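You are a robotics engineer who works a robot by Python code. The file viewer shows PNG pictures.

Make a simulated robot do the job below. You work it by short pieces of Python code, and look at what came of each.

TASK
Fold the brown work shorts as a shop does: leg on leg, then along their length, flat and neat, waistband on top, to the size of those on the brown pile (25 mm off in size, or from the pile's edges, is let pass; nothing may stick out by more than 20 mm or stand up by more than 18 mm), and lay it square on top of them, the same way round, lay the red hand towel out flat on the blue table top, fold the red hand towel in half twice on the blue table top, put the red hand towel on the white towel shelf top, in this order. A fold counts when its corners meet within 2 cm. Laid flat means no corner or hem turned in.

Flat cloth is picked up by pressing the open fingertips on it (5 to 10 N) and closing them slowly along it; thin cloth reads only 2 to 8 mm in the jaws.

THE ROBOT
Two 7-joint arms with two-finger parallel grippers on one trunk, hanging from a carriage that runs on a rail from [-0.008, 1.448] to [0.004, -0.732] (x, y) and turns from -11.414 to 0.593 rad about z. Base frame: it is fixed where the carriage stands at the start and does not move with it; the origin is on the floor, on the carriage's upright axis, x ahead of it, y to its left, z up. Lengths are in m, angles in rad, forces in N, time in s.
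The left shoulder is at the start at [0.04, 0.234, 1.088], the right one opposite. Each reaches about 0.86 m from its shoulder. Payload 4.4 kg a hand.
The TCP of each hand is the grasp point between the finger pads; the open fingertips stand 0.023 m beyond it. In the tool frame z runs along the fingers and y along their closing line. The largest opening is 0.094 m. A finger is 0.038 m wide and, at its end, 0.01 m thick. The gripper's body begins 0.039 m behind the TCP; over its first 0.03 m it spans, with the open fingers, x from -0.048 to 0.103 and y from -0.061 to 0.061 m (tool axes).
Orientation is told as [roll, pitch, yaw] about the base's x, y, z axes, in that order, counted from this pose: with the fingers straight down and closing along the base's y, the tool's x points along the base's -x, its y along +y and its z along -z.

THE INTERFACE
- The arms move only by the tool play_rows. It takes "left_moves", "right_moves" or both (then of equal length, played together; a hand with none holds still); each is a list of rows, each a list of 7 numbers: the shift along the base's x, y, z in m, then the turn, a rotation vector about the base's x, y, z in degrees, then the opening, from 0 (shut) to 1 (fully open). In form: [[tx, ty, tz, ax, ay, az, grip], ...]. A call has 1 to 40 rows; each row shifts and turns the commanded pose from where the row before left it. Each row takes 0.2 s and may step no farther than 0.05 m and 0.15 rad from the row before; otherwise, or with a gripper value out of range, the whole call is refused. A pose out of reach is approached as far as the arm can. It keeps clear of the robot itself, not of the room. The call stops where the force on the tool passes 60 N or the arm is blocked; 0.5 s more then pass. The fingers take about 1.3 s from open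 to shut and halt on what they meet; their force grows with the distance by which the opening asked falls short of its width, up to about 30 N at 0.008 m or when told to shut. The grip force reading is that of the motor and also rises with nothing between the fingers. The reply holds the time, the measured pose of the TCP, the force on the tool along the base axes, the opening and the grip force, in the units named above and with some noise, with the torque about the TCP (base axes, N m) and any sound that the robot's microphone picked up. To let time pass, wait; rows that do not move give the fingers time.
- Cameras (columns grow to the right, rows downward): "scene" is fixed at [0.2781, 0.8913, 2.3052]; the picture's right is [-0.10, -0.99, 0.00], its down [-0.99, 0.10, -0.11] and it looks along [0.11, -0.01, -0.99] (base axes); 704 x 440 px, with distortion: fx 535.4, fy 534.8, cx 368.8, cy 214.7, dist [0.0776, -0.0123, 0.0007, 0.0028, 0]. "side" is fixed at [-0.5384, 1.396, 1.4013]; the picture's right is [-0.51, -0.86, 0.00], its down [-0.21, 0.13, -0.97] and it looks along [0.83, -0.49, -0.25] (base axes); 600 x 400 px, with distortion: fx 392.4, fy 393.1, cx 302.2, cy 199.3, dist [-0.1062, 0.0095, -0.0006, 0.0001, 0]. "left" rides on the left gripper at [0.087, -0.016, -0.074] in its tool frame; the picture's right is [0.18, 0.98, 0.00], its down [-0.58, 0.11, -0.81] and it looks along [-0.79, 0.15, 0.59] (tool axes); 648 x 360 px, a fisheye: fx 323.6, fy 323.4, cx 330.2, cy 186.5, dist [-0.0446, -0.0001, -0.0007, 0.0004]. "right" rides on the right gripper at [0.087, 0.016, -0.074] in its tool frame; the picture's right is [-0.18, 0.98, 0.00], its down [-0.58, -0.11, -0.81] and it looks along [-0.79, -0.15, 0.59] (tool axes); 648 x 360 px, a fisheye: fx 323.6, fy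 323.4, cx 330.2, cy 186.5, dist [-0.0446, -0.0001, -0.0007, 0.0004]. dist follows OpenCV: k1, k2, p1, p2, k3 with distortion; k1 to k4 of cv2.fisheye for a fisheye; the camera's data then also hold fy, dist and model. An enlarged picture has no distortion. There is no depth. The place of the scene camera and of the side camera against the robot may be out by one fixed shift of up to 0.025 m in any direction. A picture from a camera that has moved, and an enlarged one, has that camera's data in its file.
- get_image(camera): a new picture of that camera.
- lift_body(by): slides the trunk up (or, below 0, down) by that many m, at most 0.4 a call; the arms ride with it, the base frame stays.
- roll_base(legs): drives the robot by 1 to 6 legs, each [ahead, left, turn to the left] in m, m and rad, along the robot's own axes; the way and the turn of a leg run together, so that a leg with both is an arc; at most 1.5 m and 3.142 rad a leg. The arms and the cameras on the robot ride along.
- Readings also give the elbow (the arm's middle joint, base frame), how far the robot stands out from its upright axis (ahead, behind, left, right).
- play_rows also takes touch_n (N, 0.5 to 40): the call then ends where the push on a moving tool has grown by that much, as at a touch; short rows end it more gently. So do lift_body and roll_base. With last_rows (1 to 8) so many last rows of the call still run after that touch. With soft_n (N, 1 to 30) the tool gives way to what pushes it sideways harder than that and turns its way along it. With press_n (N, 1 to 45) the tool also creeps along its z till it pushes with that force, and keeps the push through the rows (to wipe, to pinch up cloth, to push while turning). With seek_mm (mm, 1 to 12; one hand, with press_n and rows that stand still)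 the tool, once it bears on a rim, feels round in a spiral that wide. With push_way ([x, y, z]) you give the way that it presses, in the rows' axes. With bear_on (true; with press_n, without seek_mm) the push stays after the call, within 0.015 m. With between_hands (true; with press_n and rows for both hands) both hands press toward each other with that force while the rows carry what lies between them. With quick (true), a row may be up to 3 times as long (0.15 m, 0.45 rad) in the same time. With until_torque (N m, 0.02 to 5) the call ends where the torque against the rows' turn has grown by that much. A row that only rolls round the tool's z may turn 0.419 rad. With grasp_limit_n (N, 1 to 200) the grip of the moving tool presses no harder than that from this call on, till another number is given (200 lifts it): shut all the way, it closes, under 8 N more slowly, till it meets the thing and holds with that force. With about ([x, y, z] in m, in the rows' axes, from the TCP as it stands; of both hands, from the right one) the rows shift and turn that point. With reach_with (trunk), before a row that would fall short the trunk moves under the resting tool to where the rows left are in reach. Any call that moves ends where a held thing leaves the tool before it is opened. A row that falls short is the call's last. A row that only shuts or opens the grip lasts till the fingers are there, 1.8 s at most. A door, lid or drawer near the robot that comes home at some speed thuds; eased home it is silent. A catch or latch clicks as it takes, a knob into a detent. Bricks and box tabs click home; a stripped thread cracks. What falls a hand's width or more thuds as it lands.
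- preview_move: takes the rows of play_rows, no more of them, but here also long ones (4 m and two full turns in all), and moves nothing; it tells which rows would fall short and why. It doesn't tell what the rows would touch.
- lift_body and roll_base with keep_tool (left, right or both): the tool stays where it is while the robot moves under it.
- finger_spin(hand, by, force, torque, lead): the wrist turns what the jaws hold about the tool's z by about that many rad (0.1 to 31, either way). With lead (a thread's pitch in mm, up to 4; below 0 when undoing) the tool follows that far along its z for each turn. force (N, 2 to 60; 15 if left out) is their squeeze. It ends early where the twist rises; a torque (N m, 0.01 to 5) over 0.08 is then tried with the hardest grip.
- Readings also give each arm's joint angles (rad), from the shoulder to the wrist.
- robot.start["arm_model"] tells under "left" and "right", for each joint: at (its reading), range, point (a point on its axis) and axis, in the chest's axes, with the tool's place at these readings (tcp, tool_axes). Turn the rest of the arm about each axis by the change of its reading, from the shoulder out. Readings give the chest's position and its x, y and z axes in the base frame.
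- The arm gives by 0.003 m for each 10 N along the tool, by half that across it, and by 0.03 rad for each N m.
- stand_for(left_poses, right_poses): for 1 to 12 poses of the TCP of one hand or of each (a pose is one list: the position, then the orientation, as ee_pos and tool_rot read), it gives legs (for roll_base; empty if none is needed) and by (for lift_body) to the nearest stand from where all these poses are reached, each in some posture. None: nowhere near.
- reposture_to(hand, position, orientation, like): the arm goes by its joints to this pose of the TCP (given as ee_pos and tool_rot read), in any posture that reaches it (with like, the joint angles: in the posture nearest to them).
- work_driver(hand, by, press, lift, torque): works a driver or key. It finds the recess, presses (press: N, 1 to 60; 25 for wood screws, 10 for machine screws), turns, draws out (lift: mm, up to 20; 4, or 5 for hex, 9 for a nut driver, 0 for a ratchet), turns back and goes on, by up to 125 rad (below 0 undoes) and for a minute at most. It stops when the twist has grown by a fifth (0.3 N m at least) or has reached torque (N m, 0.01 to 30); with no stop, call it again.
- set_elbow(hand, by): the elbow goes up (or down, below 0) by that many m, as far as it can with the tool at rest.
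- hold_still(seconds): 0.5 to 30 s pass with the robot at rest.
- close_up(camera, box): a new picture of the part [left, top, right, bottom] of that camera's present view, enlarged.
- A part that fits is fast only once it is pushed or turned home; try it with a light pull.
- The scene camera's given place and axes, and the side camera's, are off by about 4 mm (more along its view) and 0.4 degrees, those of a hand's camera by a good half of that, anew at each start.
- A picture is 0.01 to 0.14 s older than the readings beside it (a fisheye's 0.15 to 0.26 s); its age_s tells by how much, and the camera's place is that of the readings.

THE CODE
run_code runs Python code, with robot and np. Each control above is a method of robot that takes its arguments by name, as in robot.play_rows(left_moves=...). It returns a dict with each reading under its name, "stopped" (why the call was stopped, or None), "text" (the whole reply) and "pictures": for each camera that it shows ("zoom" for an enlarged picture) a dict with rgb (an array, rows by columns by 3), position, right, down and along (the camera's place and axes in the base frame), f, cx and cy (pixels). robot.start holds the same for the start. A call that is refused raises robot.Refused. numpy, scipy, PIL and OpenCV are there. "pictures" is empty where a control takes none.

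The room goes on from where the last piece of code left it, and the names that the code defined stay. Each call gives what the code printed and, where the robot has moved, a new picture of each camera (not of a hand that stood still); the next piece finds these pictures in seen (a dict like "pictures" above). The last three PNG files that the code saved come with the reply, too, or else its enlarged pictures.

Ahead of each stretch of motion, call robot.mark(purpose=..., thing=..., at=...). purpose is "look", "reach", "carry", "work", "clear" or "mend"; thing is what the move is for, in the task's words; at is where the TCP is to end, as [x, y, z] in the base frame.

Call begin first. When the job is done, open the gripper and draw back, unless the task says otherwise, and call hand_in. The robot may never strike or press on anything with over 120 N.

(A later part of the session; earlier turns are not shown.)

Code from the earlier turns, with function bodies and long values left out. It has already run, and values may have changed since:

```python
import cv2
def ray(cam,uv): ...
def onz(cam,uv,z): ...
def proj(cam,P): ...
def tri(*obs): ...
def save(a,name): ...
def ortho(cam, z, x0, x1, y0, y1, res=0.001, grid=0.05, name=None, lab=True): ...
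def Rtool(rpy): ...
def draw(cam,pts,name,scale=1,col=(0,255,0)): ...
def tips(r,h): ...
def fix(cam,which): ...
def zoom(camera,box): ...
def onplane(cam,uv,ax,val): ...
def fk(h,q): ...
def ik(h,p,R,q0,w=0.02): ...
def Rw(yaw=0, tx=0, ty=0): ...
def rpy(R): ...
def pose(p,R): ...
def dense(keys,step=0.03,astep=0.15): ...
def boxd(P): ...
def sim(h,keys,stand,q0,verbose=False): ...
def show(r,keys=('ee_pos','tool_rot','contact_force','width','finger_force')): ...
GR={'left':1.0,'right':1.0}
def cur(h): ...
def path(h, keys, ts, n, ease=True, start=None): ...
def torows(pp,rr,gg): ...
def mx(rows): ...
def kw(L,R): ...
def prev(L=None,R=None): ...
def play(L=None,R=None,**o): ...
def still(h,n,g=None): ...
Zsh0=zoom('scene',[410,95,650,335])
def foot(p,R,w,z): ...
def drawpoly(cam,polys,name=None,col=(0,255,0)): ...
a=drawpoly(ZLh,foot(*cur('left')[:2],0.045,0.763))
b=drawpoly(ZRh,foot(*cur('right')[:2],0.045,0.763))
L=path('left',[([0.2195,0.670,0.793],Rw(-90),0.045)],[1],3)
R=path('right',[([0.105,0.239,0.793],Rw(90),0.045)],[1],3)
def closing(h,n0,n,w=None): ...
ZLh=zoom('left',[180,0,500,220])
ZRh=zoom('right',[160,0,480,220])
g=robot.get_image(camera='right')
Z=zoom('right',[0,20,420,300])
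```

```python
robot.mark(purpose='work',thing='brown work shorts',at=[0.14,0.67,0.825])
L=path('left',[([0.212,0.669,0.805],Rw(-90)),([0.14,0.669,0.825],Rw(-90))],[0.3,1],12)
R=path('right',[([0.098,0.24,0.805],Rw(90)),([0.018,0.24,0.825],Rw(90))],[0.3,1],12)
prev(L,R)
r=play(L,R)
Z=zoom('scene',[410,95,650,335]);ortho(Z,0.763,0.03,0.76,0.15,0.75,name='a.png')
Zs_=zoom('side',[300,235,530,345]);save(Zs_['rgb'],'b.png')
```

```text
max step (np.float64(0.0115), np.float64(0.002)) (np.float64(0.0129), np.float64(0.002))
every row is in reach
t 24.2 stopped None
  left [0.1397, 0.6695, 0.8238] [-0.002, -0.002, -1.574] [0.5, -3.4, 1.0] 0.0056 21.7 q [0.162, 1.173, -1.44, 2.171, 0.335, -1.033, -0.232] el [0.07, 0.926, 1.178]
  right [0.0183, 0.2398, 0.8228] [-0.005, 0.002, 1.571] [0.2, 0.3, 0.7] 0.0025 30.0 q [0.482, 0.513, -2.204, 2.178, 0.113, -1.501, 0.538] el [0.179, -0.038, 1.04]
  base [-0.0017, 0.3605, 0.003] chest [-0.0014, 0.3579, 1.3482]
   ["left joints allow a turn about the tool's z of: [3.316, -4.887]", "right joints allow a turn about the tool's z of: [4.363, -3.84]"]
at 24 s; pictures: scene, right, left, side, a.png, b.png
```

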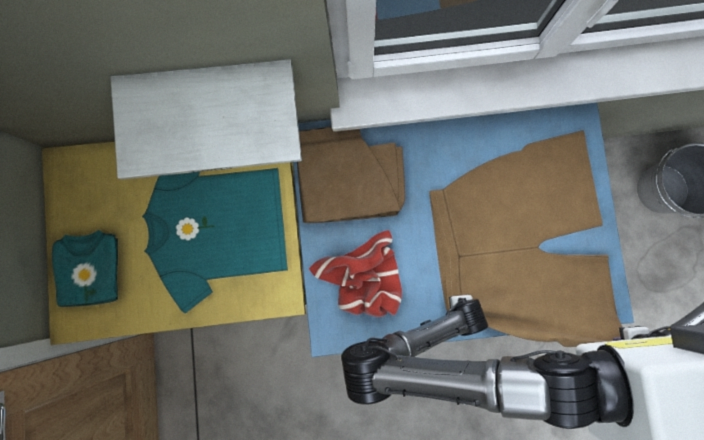

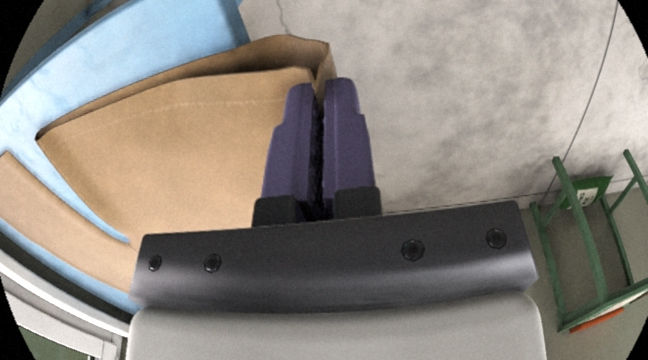

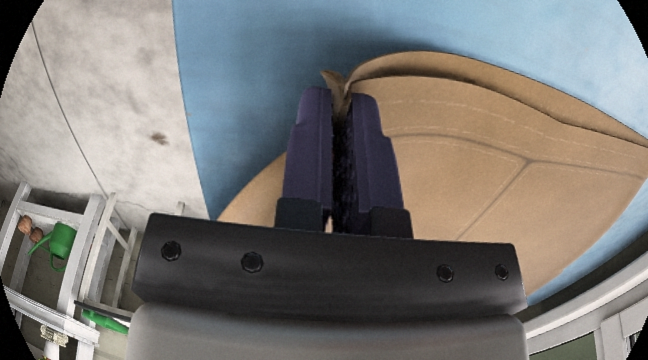

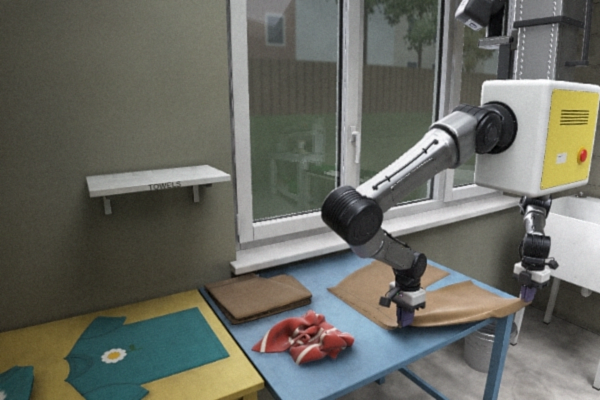

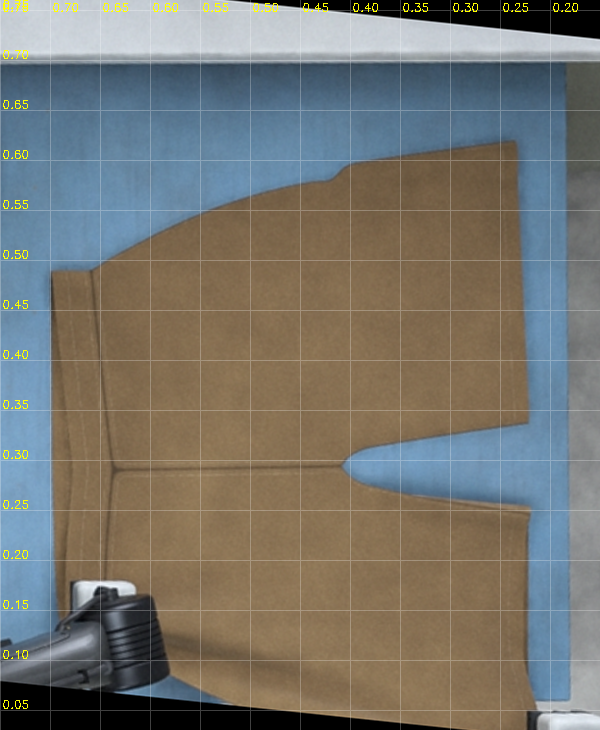

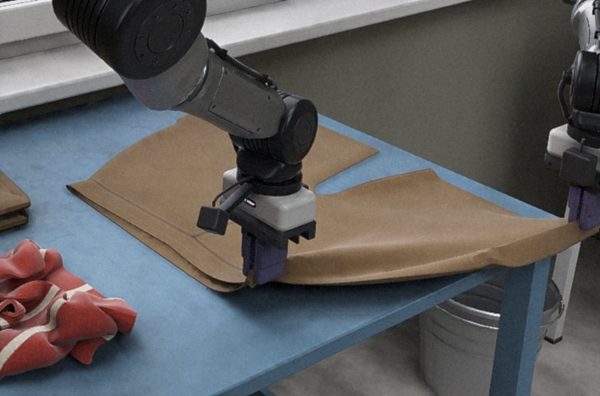

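```python
ZT=0.762
def tipkey(tip,R,g=None): return (np.array(tip)-R[:,2]*0.023,R,g)
xc=0.293
hem=[(-0.205,0.118,0.241,0),(-0.11,0.195,0.243,0),(0,0.248,0.247,5),(0.10,0.195,0.251,12),(0.18,0.118,0.254,18)]
wst=[(-0.128,0.055,0.67,0),(-0.075,0.10,0.67,0),(0,0.14,0.671,5),(0.07,0.098,0.672,14),(0.112,0.055,0.673,22)]
ts=[0.2,0.41,0.61,0.81,1]
R=path('right',[tipkey([xc+a,y,ZT+h],Rw(90,0,t)) for a,h,y,t in hem],ts,28)
L=path('left',[tipkey([xc+a,y,ZT+h],Rw(-90,0,t)) for a,h,y,t in wst],ts,28)
t=prev(L,R)
if 'every row' in t:
    robot.mark(purpose='work',thing='brown work shorts',at=[0.48,0.254,0.90])
    r=play(L,R)
    Z=zoom('scene',[410,95,650,335]);ortho(Z,0.763,0.03,0.76,0.15,0.75,name='a.png')
    Zs_=zoom('side',[300,220,530,345]);save(Zs_['rgb'],'b.png')
```

```text
max step (np.float64(0.0211), np.float64(0.034)) (np.float64(0.0299), np.float64(0.026))
every row is in reach
t 30.4 stopped None
  left [0.4137, 0.6724, 0.8385] [-0.386, 0.005, -1.576] [-3.6, -1.8, 2.5] 0.0054 21.5 q [0.705, 0.78, -1.281, 1.429, 1.241, -1.471, -0.955] el [0.231, 0.834, 1.134]
  right [0.4797, 0.2536, 0.9019] [0.311, 0.0, 1.574] [-2.0, -2.2, 1.4] 0.0025 30.3 q [1.056, 0.4, -1.607, 1.354, 1.41, -1.421, -0.606] el [0.349, 0.007, 1.171]
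  base [-0.0017, 0.3605, 0.003] chest [-0.0016, 0.3578, 1.3475]
   ["left joints allow a turn about the tool's z of: [2.094, -4.363]", "right joints allow a turn about the tool's z of: [3.665, -2.269]"]
at 31 s; pictures: scene, right, left, side, a.png, b.png
```

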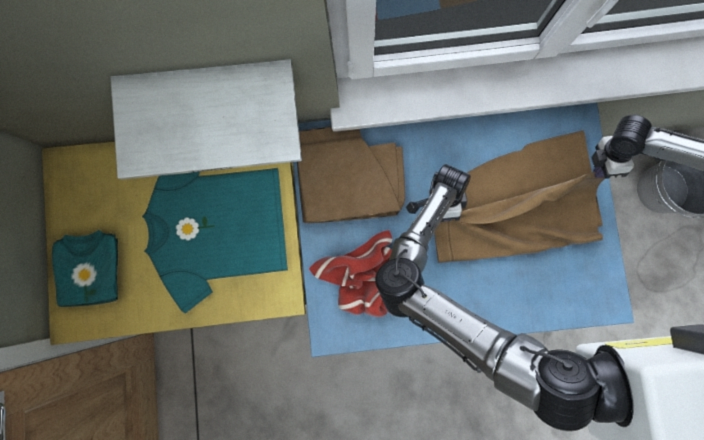

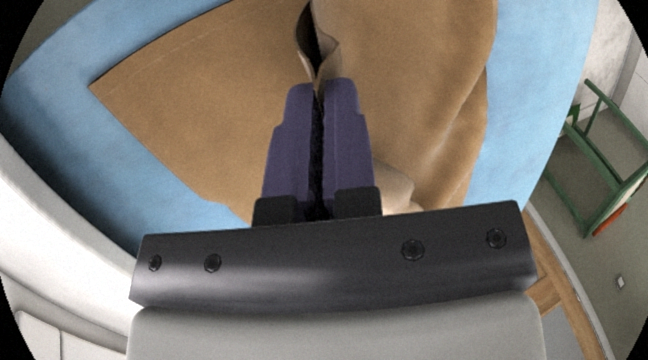

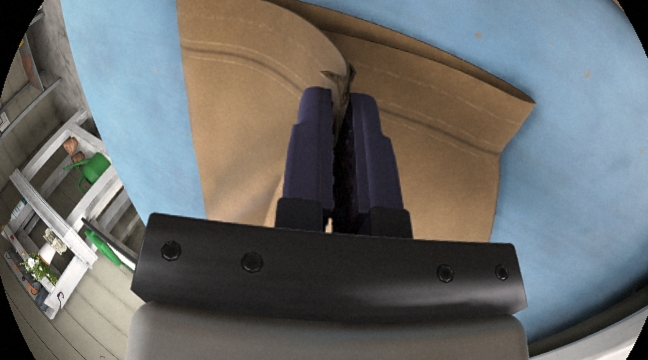

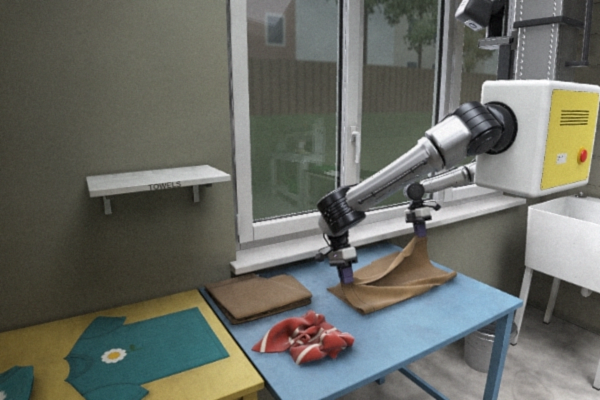

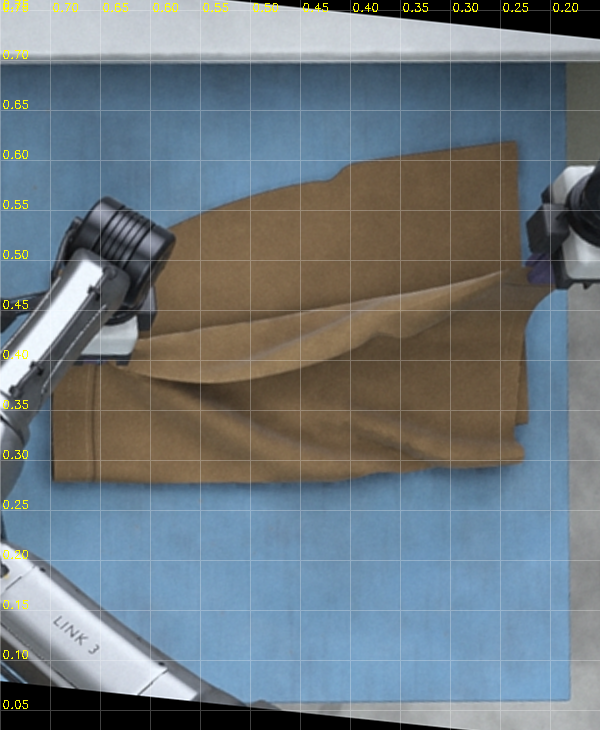

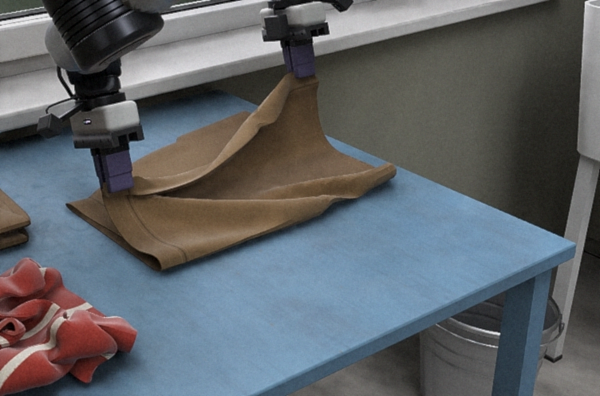

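```python
Za_=zoom('side',[325,225,465,320]);save(Za_['rgb'],'a.png')
Zb_=zoom('scene',[430,125,620,270]);save(Zb_['rgb'],'b.png')
Zc_=zoom('right',[120,0,520,240]);save(Zc_['rgb'],'c.png')
```

```text
at 31 s; pictures: a.png, b.png, c.png
```

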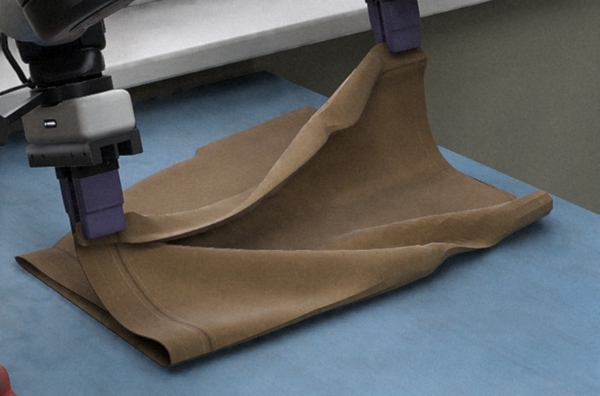

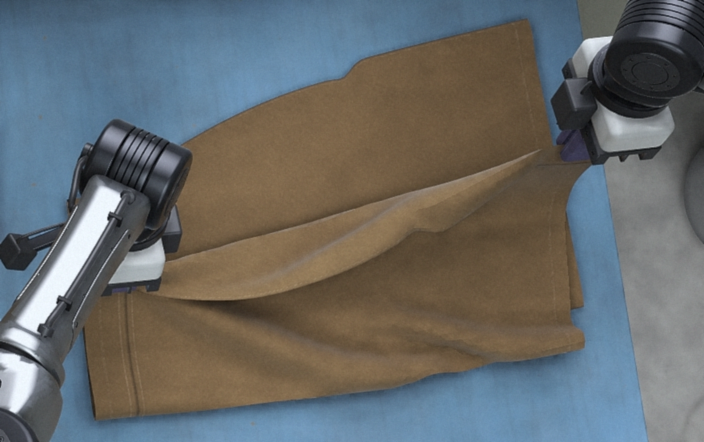

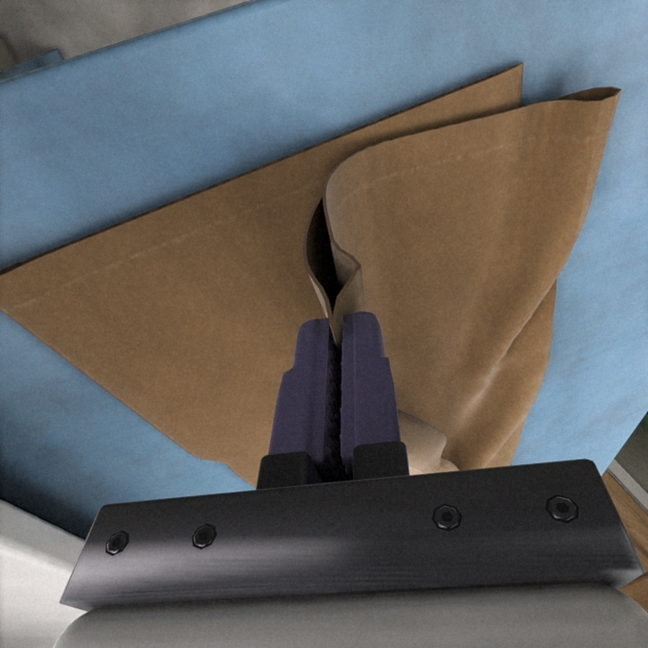

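```python
R=path('right',[tipkey([0.535,0.255,ZT+0.06],Rw(90,0,25)),tipkey([0.570,0.256,ZT+0.024],Rw(90,0,28))],[0.55,1],10)
L=path('left',[tipkey([0.43,0.674,ZT+0.038],Rw(-90,0,33)),tipkey([0.447,0.675,ZT+0.024],Rw(-90,0,40))],[0.55,1],10)
t=prev(L,R)
if 'every row' in t:
    robot.mark(purpose='work',thing='brown work shorts',at=[0.58,0.256,0.806])
    r=play(L,R)
    Z=zoom('scene',[410,95,650,335]);ortho(Z,0.766,0.2,0.76,0.15,0.75,name='a.png')
    Zs_=zoom('side',[325,225,465,320]);save(Zs_['rgb'],'b.png')
```

```text
max step (np.float64(0.0075), np.float64(0.043)) (np.float64(0.0184), np.float64(0.028))
right hand would fall short: row 7, 8, 9, 10 (row 7: the arm is stretched; short by 0.013 m and 0.017 rad; the last pose is in reach with the trunk moved by -0.1 m; with reach_with the robot looks for a place from which the rows are in reach)
at 31 s; pictures: scene, side
```

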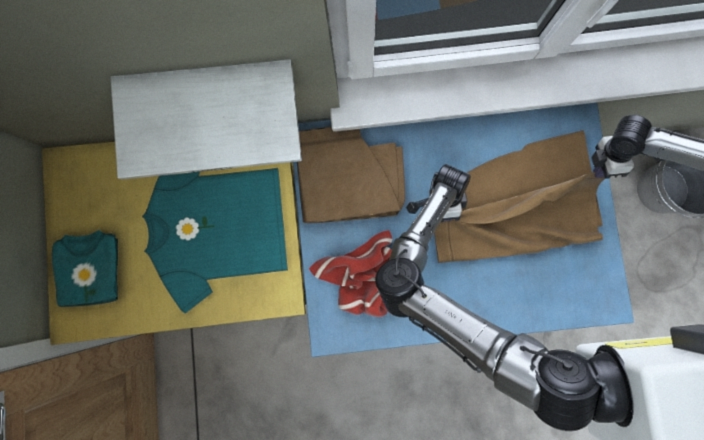

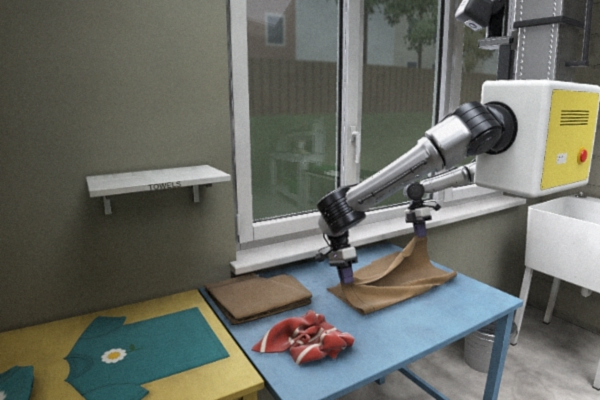

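```python
robot.mark(purpose='work',thing='brown work shorts',at=[0.58,0.256,0.806])
show(robot.lift_body(by=-0.11,keep_tool='both'))
R=path('right',[tipkey([0.535,0.255,ZT+0.06],Rw(90,0,25)),tipkey([0.570,0.256,ZT+0.024],Rw(90,0,28))],[0.55,1],10)
L=path('left',[tipkey([0.43,0.674,ZT+0.038],Rw(-90,0,33)),tipkey([0.447,0.675,ZT+0.024],Rw(-90,0,40))],[0.55,1],10)
t=prev(L,R)
if 'every row' in t:
    r=play(L,R)
    Z=zoom('scene',[410,95,650,335]);ortho(Z,0.766,0.2,0.76,0.15,0.75,name='a.png')
    Zs_=zoom('side',[325,225,465,320]);save(Zs_['rgb'],'b.png')
```

```text
t 33.2 stopped None
  left [0.4134, 0.6728, 0.8392] [-0.386, 0.005, -1.574] [-2.3, -2.0, -0.6] 0.0054 21.8 q [0.806, 0.911, -1.227, 1.705, 1.344, -1.644, -0.826] el [0.228, 0.87, 1.073]
  right [0.4799, 0.2532, 0.9028] [0.318, 0.0, 1.574] [-1.1, -1.3, 0.6] 0.0025 30.0 q [1.204, 0.478, -1.555, 1.569, 1.527, -1.564, -0.483] el [0.362, -0.021, 1.116]
  base [-0.0017, 0.3605, 0.003] chest [-0.0016, 0.3579, 1.2396]
max step (np.float64(0.0076), np.float64(0.043)) (np.float64(0.0185), np.float64(0.027))
every row is in reach
t 35.7 stopped None
  left [0.4613, 0.6752, 0.8031] [-0.695, 0.002, -1.569] [-1.4, -1.6, 2.4] 0.0054 21.5 q [0.881, 0.66, -1.272, 1.175, 1.456, -1.852, -1.068] el [0.287, 0.798, 1.047]
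  right [0.5804, 0.2564, 0.8057] [0.483, -0.002, 1.573] [-2.3, -2.6, 1.4] 0.0025 30.2 q [1.126, 0.03, -1.55, 0.476, 1.569, -1.614, -1.126] el [0.377, 0.144, 1.079]
  base [-0.0017, 0.3605, 0.003] chest [-0.0017, 0.3579, 1.2396]
   ["left joints allow a turn about the tool's z of: [1.92, -4.014]", "right joints allow a turn about the tool's z of: [4.014, -1.745]"]
at 36 s; pictures: scene, right, left, side, a.png, b.png
```

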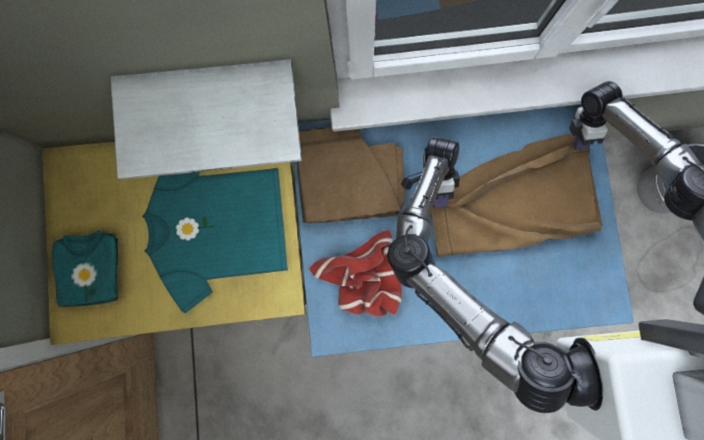

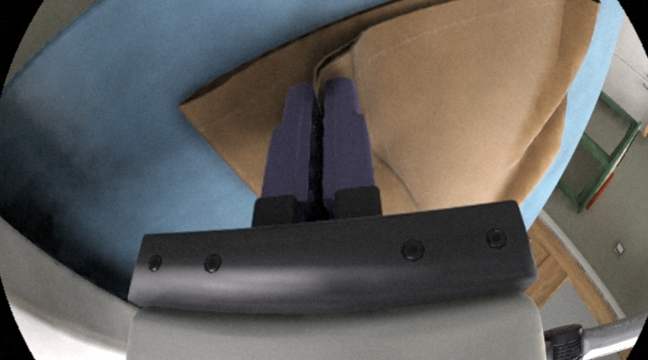

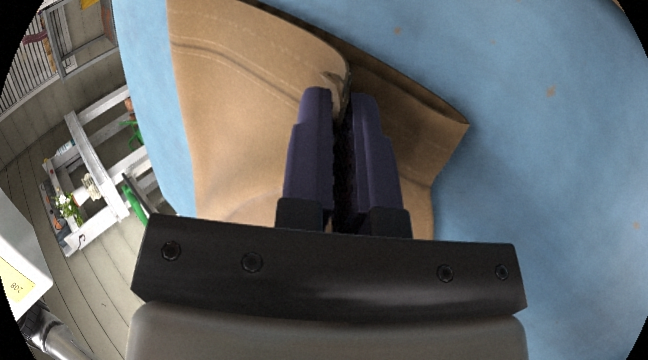

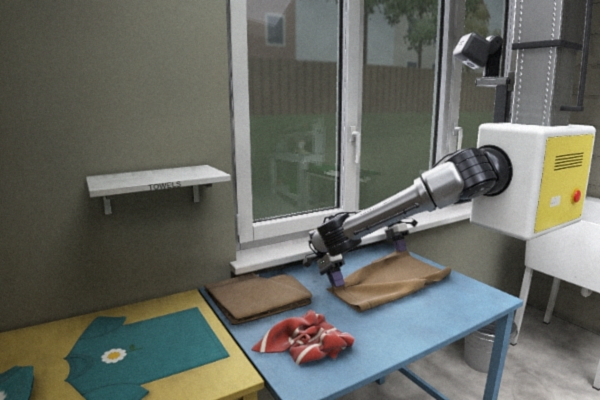

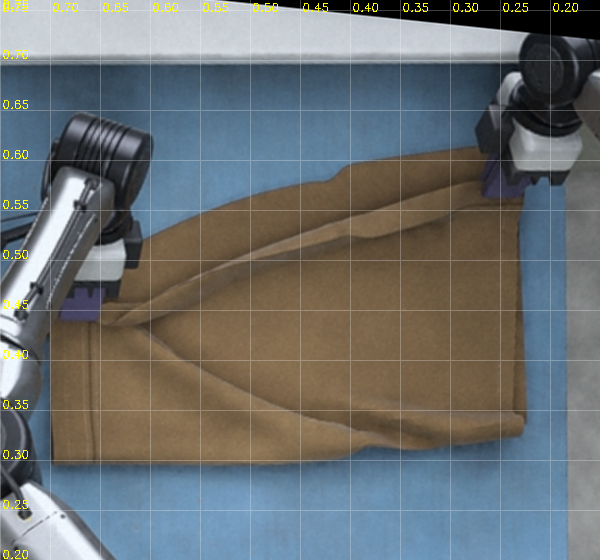

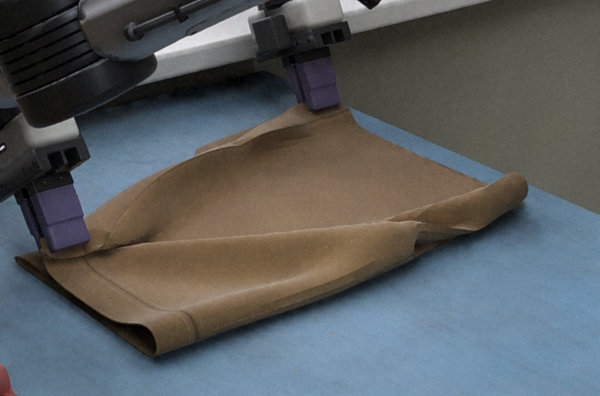

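```python
robot.mark(purpose='clear',thing='brown work shorts',at=[0.58,0.256,0.88])
R=path('right',[tipkey([0.574,0.256,ZT+0.024],Rw(90,0,22),0.02),tipkey([0.588,0.256,ZT+0.024],Rw(90,0,10),0.045),tipkey([0.606,0.256,ZT+0.028],Rw(90,0,0),0.045),tipkey([0.60,0.256,ZT+0.10],Rw(90,0,0),0.045)],[0.25,0.5,0.72,1],14)
L=path('left',[tipkey([0.443,0.676,ZT+0.026],Rw(-90,0,34),0.02),tipkey([0.455,0.676,ZT+0.03],Rw(-90,0,20),0.045),tipkey([0.475,0.676,ZT+0.034],Rw(-90,0,8),0.045),tipkey([0.48,0.676,ZT+0.10],Rw(-90,0,0),0.045)],[0.25,0.5,0.72,1],14)
t=prev(L,R)
if 'every row' in t:
    r=play(L,R)
    Z=zoom('scene',[410,95,650,335]);ortho(Z,0.766,0.2,0.76,0.15,0.75,name='a.png')
    Zs_=zoom('side',[325,225,465,320]);save(Zs_['rgb'],'b.png')
```

```text
max step (np.float64(0.0177), np.float64(0.087)) (np.float64(0.0196), np.float64(0.075))
every row is in reach
t 39.3 stopped None
  left [0.4797, 0.6759, 0.8851] [-0.002, -0.003, -1.569] [0.6, -0.8, -0.6] 0.0452 0.0 q [0.853, 0.951, -1.147, 1.789, 1.15, -1.478, -0.801] el [0.228, 0.881, 1.09]
  right [0.6007, 0.2555, 0.885] [0.002, 0.004, 1.567] [-0.4, -1.1, 0.8] 0.0452 0.1 q [1.269, 0.347, -1.618, 1.227, 1.349, -1.34, -0.654] el [0.384, 0.025, 1.129]
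  base [-0.0017, 0.3605, 0.003] chest [-0.0018, 0.3579, 1.2382]
   ["left joints allow a turn about the tool's z of: [2.269, -4.189]", "right joints allow a turn about the tool's z of: [4.538, -2.269]"]
at 39 s; pictures: scene, right, left, side, a.png, b.png
```

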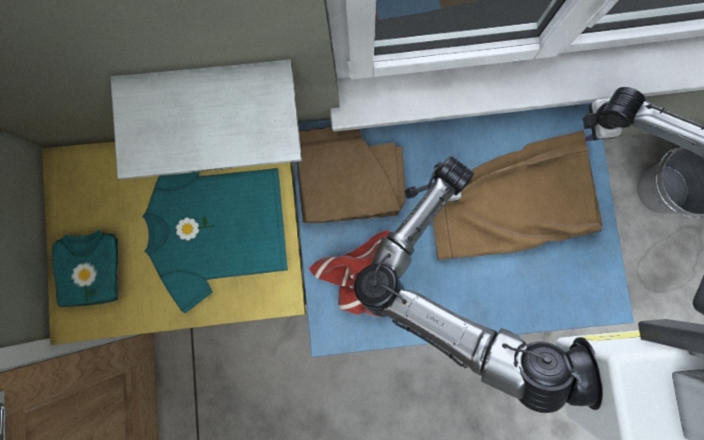

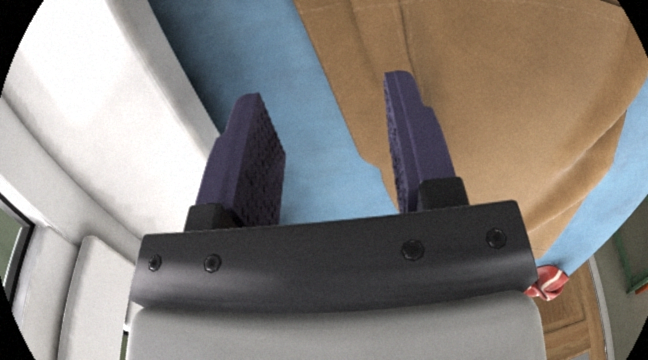

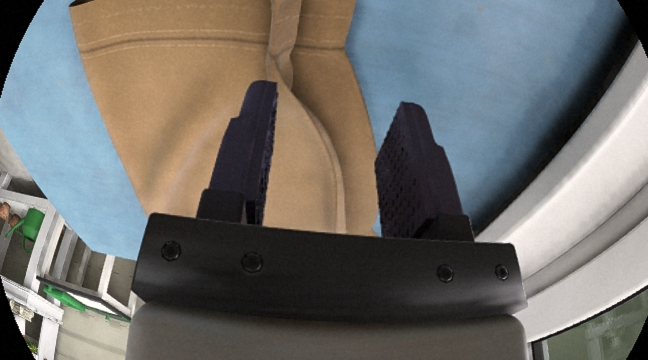

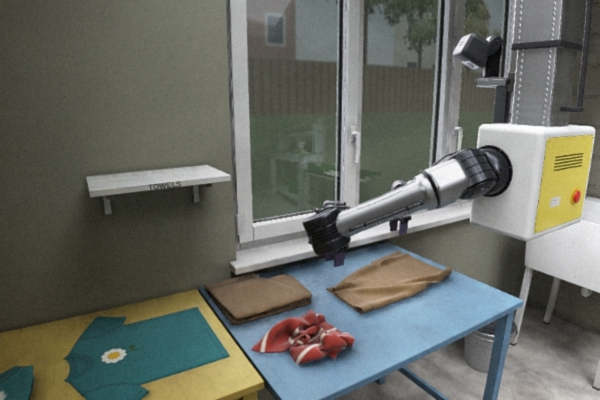

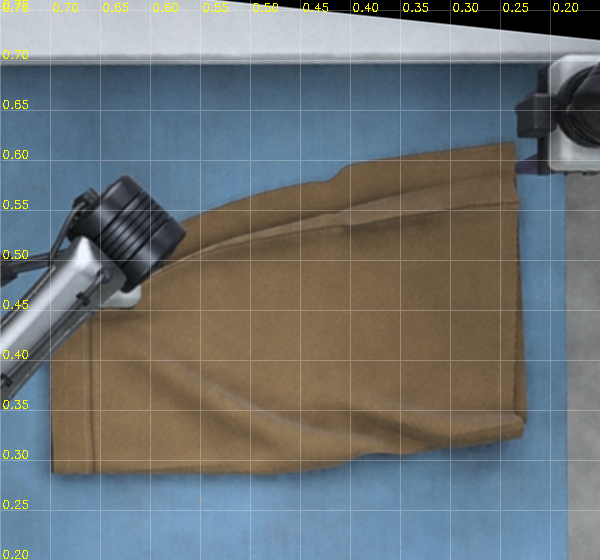

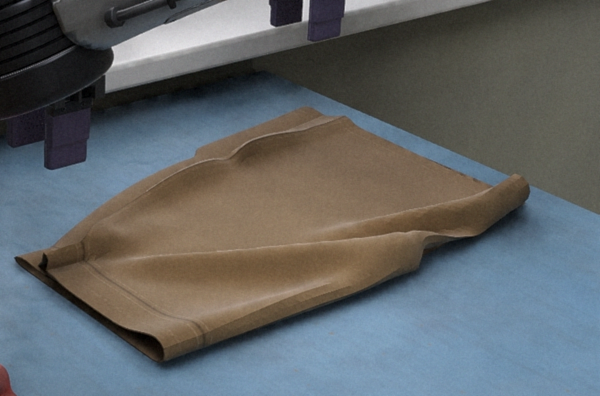

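```python
Zc_=zoom('right',[250,0,510,120]);save(Zc_['rgb'],'a.png')
Zd_=zoom('left',[150,0,420,200]);save(Zd_['rgb'],'b.png')
Zb_=zoom('scene',[480,125,620,255]);save(Zb_['rgb'],'c.png')
```

```text
at 39 s; pictures: a.png, b.png, c.png
```

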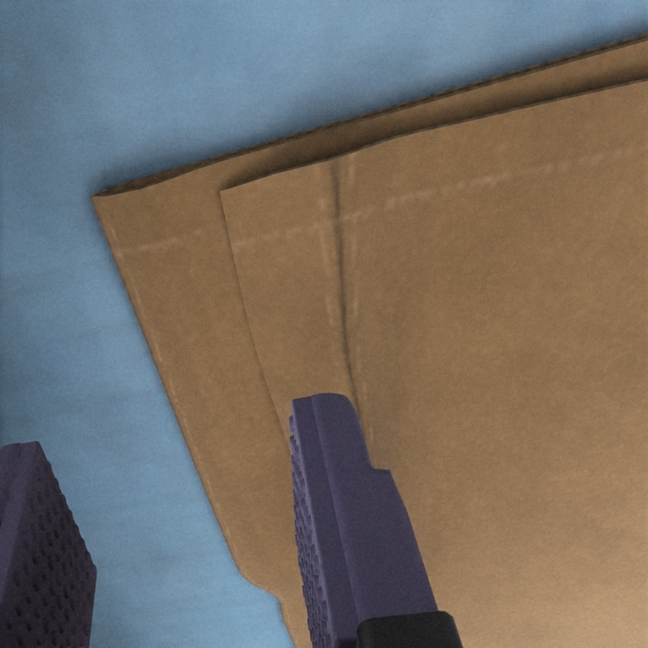

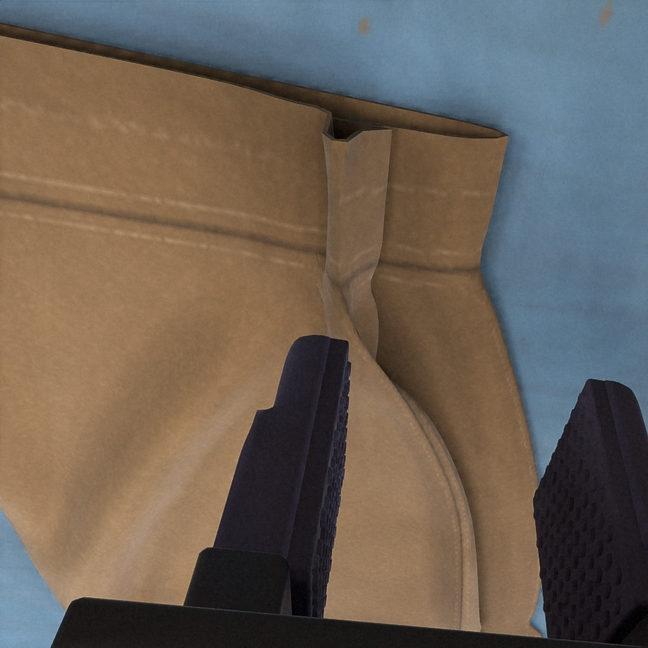

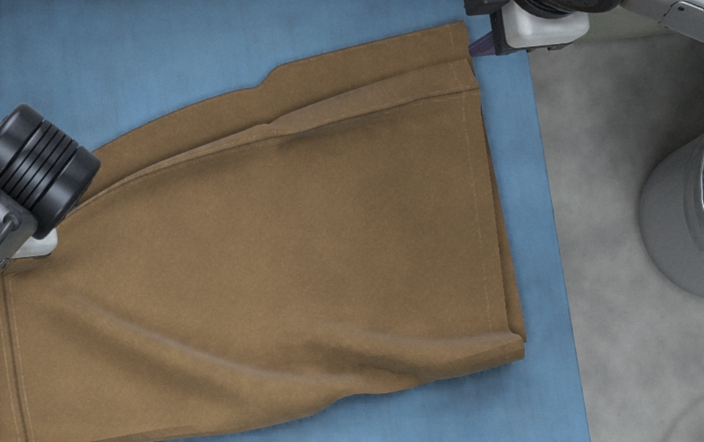

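```python
robot.mark(purpose='mend',thing='brown work shorts',at=[0.52,0.32,0.795])
R=path('right',[([0.53,0.31,0.845],Rw(15),0.085),([0.518,0.315,0.797],Rw(8),0.085)],[0.75,1],13)
L=path('left',[([0.415,0.668,0.84],Rw(-90),0.0),([0.412,0.668,0.798],Rw(-90),0.0)],[0.7,1],13)
t=prev(L,R)
if 'every row' in t:
    r=play(L,R)
    r=play(None,still('right',4),press_n=4)
    Zs_=zoom('side',[325,225,465,320]);save(Zs_['rgb'],'b.png')
```

```text
max step (np.float64(0.0112), np.float64(0.001)) (np.float64(0.0147), np.float64(0.168))
every row is in reach
Traceback (most recent call last):
  File "code23", line 7, in <module>
    r=play(L,R)
  File "code10", line 39, in play
    r=robot.play_rows(**kw(L,R),**o)
Refused: row 5 steps farther than a row can; nothing moved
at 39 s; pictures: scene, side
```

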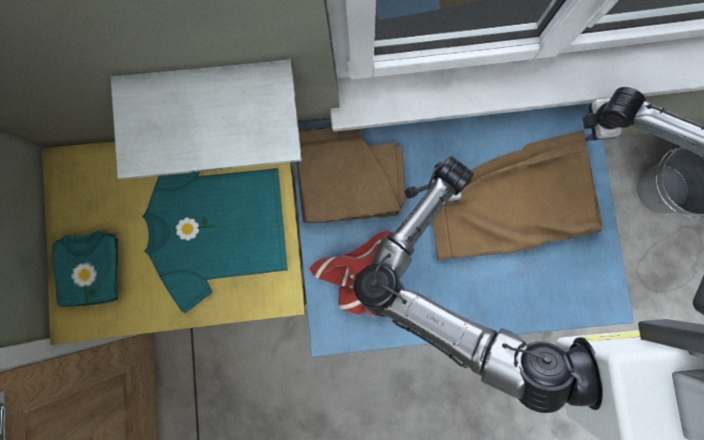

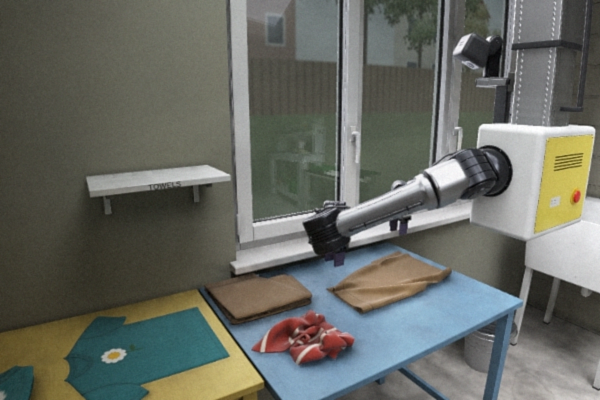

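```python
def both(KL,KR,n,tsL=None,tsR=None,ease=True):
    # smallest row count >= n that keeps to the row limits
    while True:
        L=path('left',KL,tsL or list(np.arange(1,len(KL)+1)/len(KL)),n,ease) if KL else None
        R=path('right',KR,tsR or tsL or list(np.arange(1,len(KR)+1)/len(KR)),n,ease) if KR else None
        if all(mx(x)[0]<0.048 and mx(x)[1]<0.146 for x in(L,R) if x is not None): return L,R
        n+=1
def go(KL=None,KR=None,n=8,tsL=None,tsR=None,ease=True,check=True,**o):
    L,R=both(KL,KR,n,tsL,tsR,ease)
    if check:
        t=robot.preview_move(**kw(L,R))['text']
        if 'every row' not in t: print('NOT MOVED:',t);raise SystemExit
    return play(L,R,**o)
robot.mark(purpose='mend',thing='brown work shorts',at=[0.52,0.32,0.795])
r=go([([0.415,0.668,0.84],Rw(-90),0.0),([0.412,0.668,0.798],Rw(-90),0.0)],[([0.53,0.31,0.845],Rw(20),0.085),([0.518,0.315,0.797],Rw(8),0.085)],13,[0.75,1])
r=play(None,still('right',4),press_n=4)
Zs_=zoom('side',[325,225,465,320]);save(Zs_['rgb'],'b.png')
```

```text
t 42.7 stopped None
  left [0.4124, 0.6682, 0.7971] [-0.004, 0.003, -1.578] [-1.4, 0.2, 2.2] 0.0 20.3 q [0.684, 0.981, -1.241, 1.85, 0.993, -1.302, -0.707] el [0.193, 0.887, 1.063]
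  right [0.5182, 0.3154, 0.7971] [-0.003, -0.002, 0.14] [0.0, -1.5, 1.6] 0.0851 0.1 q [1.035, 0.288, -1.555, 1.347, 1.087, -1.333, 0.976] el [0.355, 0.047, 1.05]
  base [-0.0017, 0.3605, 0.003] chest [-0.0015, 0.3579, 1.2375]
   ["left joints allow a turn about the tool's z of: [2.443, -5.061]", "right joints allow a turn about the tool's z of: [2.793, -4.014]"]
t 43.7 stopped None
  left [0.4125, 0.6683, 0.7975] [-0.002, 0.003, -1.578] [-1.6, -0.9, 2.2] 0.0 20.8 q [0.684, 0.981, -1.241, 1.852, 0.993, -1.302, -0.707] el [0.194, 0.887, 1.063]
  right [0.5179, 0.3154, 0.795] [-0.003, -0.002, 0.141] [-0.1, -1.4, 2.1] 0.0851 0.1 q [1.031, 0.286, -1.555, 1.344, 1.086, -1.33, 0.972] el [0.354, 0.048, 1.049]
  base [-0.0017, 0.3605, 0.003] chest [-0.0016, 0.3579, 1.2375]
   ["right joints allow a turn about the tool's z of: [2.793, -4.014]"]
at 44 s; pictures: scene, right, left, side, b.png
```

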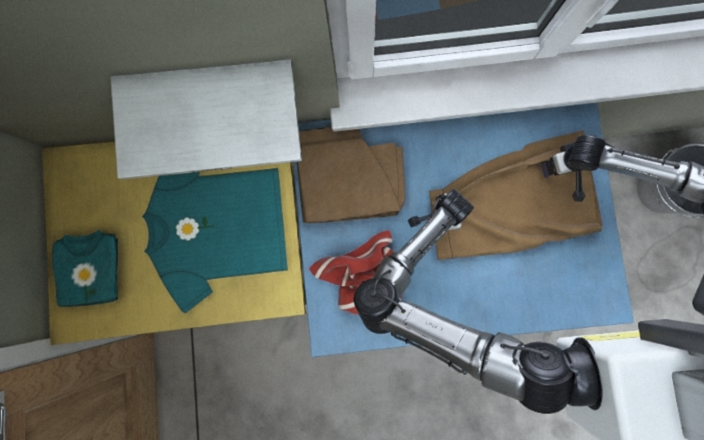

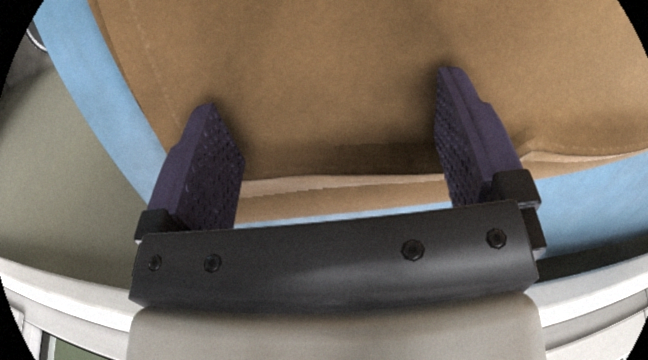

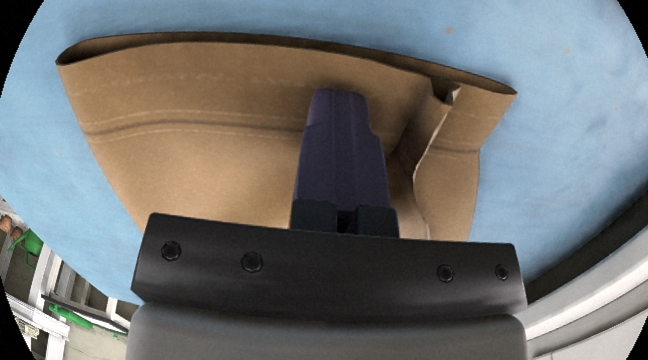

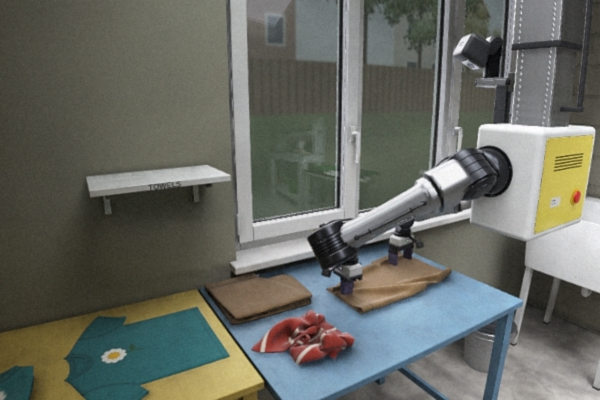

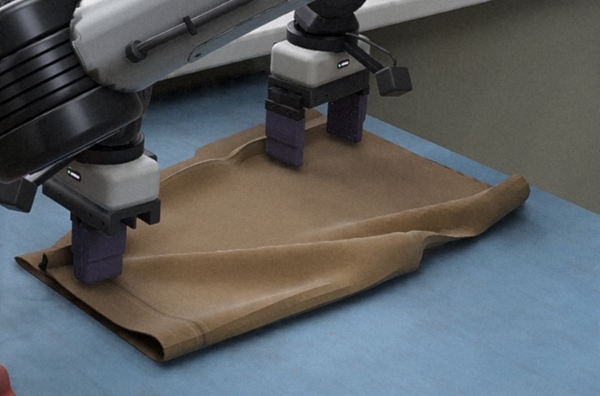

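```python
g=GR['right']
r=play(None,[[0,0,-0.002,0,0,0,g],[0,0,-0.002,0,0,0,g]]+still('right',2))
r=play(None,[[0.005,0.0003,0,0,0,0,g]]*6)
Z=zoom('scene',[410,95,650,335]);ortho(Z,0.766,0.2,0.76,0.15,0.75,name='a.png')
Zs_=zoom('side',[325,225,465,320]);save(Zs_['rgb'],'b.png')
```

```text
t 44.6 stopped None
  left [0.4125, 0.6683, 0.7974] [-0.002, 0.003, -1.578] [-1.4, -0.7, 2.4] 0.0 20.3 q [0.684, 0.981, -1.241, 1.852, 0.993, -1.302, -0.707] el [0.194, 0.887, 1.063]
  right [0.5178, 0.3153, 0.7912] [-0.003, -0.002, 0.141] [0.4, -1.2, 2.3] 0.0851 0.1 q [1.026, 0.284, -1.557, 1.335, 1.082, -1.325, 0.969] el [0.354, 0.049, 1.047]
  base [-0.0017, 0.3605, 0.003] chest [-0.0016, 0.3579, 1.2375]
   ["right joints allow a turn about the tool's z of: [2.793, -4.014]"]
t 46.1 stopped None
  left [0.4125, 0.6684, 0.7975] [-0.002, 0.003, -1.578] [-1.2, -0.6, 2.4] 0.0 20.2 q [0.684, 0.981, -1.241, 1.852, 0.993, -1.302, -0.707] el [0.194, 0.887, 1.063]
  right [0.5472, 0.3178, 0.7913] [-0.002, -0.002, 0.141] [-1.4, -1.0, 0.9] 0.0851 0.1 q [1.042, 0.23, -1.534, 1.197, 1.11, -1.311, 0.878] el [0.36, 0.068, 1.051]
  base [-0.0017, 0.3605, 0.003] chest [-0.0016, 0.358, 1.2375]
   ["right joints allow a turn about the tool's z of: [2.793, -3.84]"]
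at 46 s; pictures: scene, right, side, a.png, b.png
```

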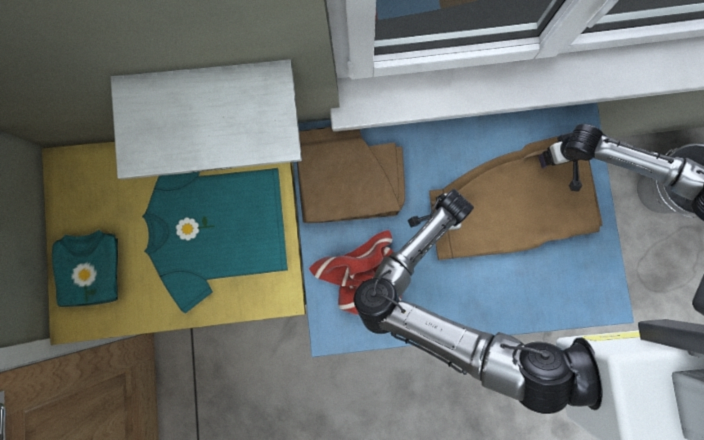

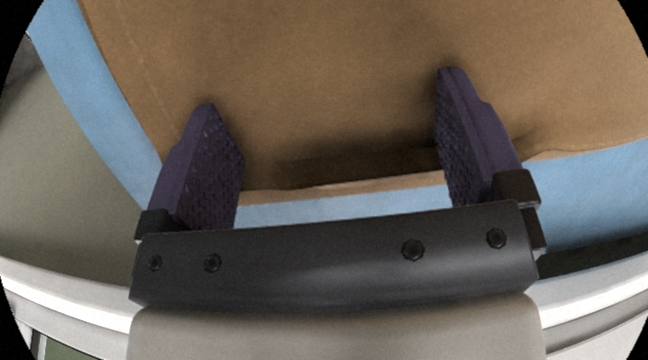

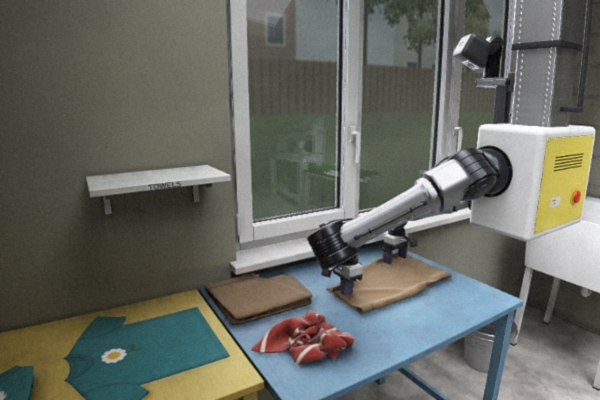

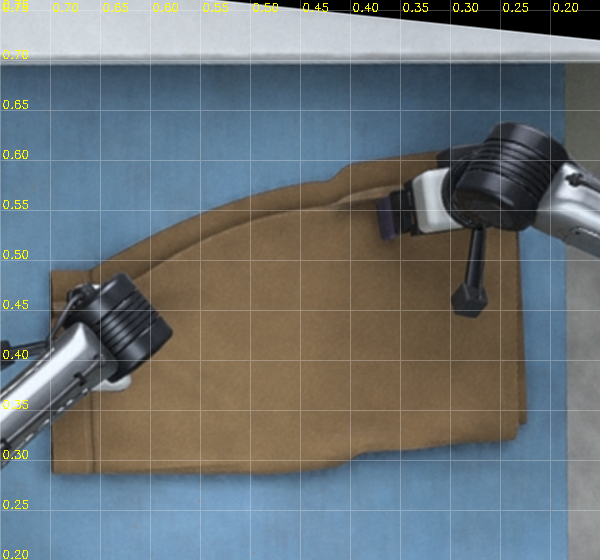

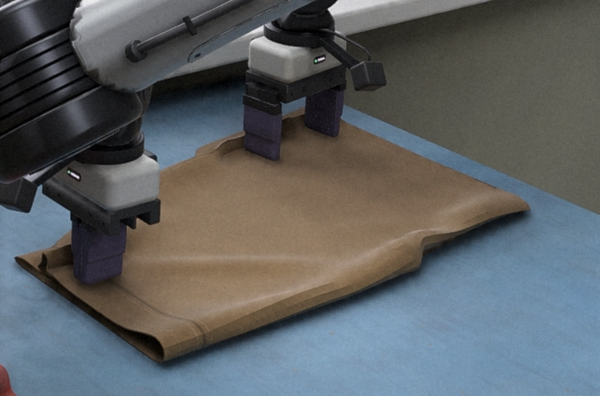

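```python
n=10
r=play([[0.0066,0,-0.0003 if i>3 else 0,0,0,0,0] for i in range(n)],[[0.0022,-0.0006,0,0,0,0,g]]*n)
Z=zoom('scene',[410,95,650,335]);ortho(Z,0.766,0.2,0.76,0.15,0.75,name='a.png')
Zs_=zoom('side',[325,225,465,320]);save(Zs_['rgb'],'b.png')
```

```text
t 48.5 stopped None
  left [0.4791, 0.6681, 0.7963] [-0.003, 0.002, -1.576] [-3.3, -1.3, 1.7] 0.0 21.2 q [0.768, 0.862, -1.218, 1.627, 1.051, -1.326, -0.84] el [0.231, 0.857, 1.054]
  right [0.5692, 0.3117, 0.7914] [-0.003, -0.002, 0.141] [-0.4, -1.0, 1.3] 0.0851 0.0 q [1.051, 0.202, -1.517, 1.096, 1.129, -1.299, 0.799] el [0.363, 0.079, 1.054]
  base [-0.0017, 0.3605, 0.003] chest [-0.0016, 0.3579, 1.2375]
   ["left joints allow a turn about the tool's z of: [2.269, -5.061]", "right joints allow a turn about the tool's z of: [2.793, -3.84]"]
at 49 s; pictures: scene, right, left, side, a.png, b.png
```

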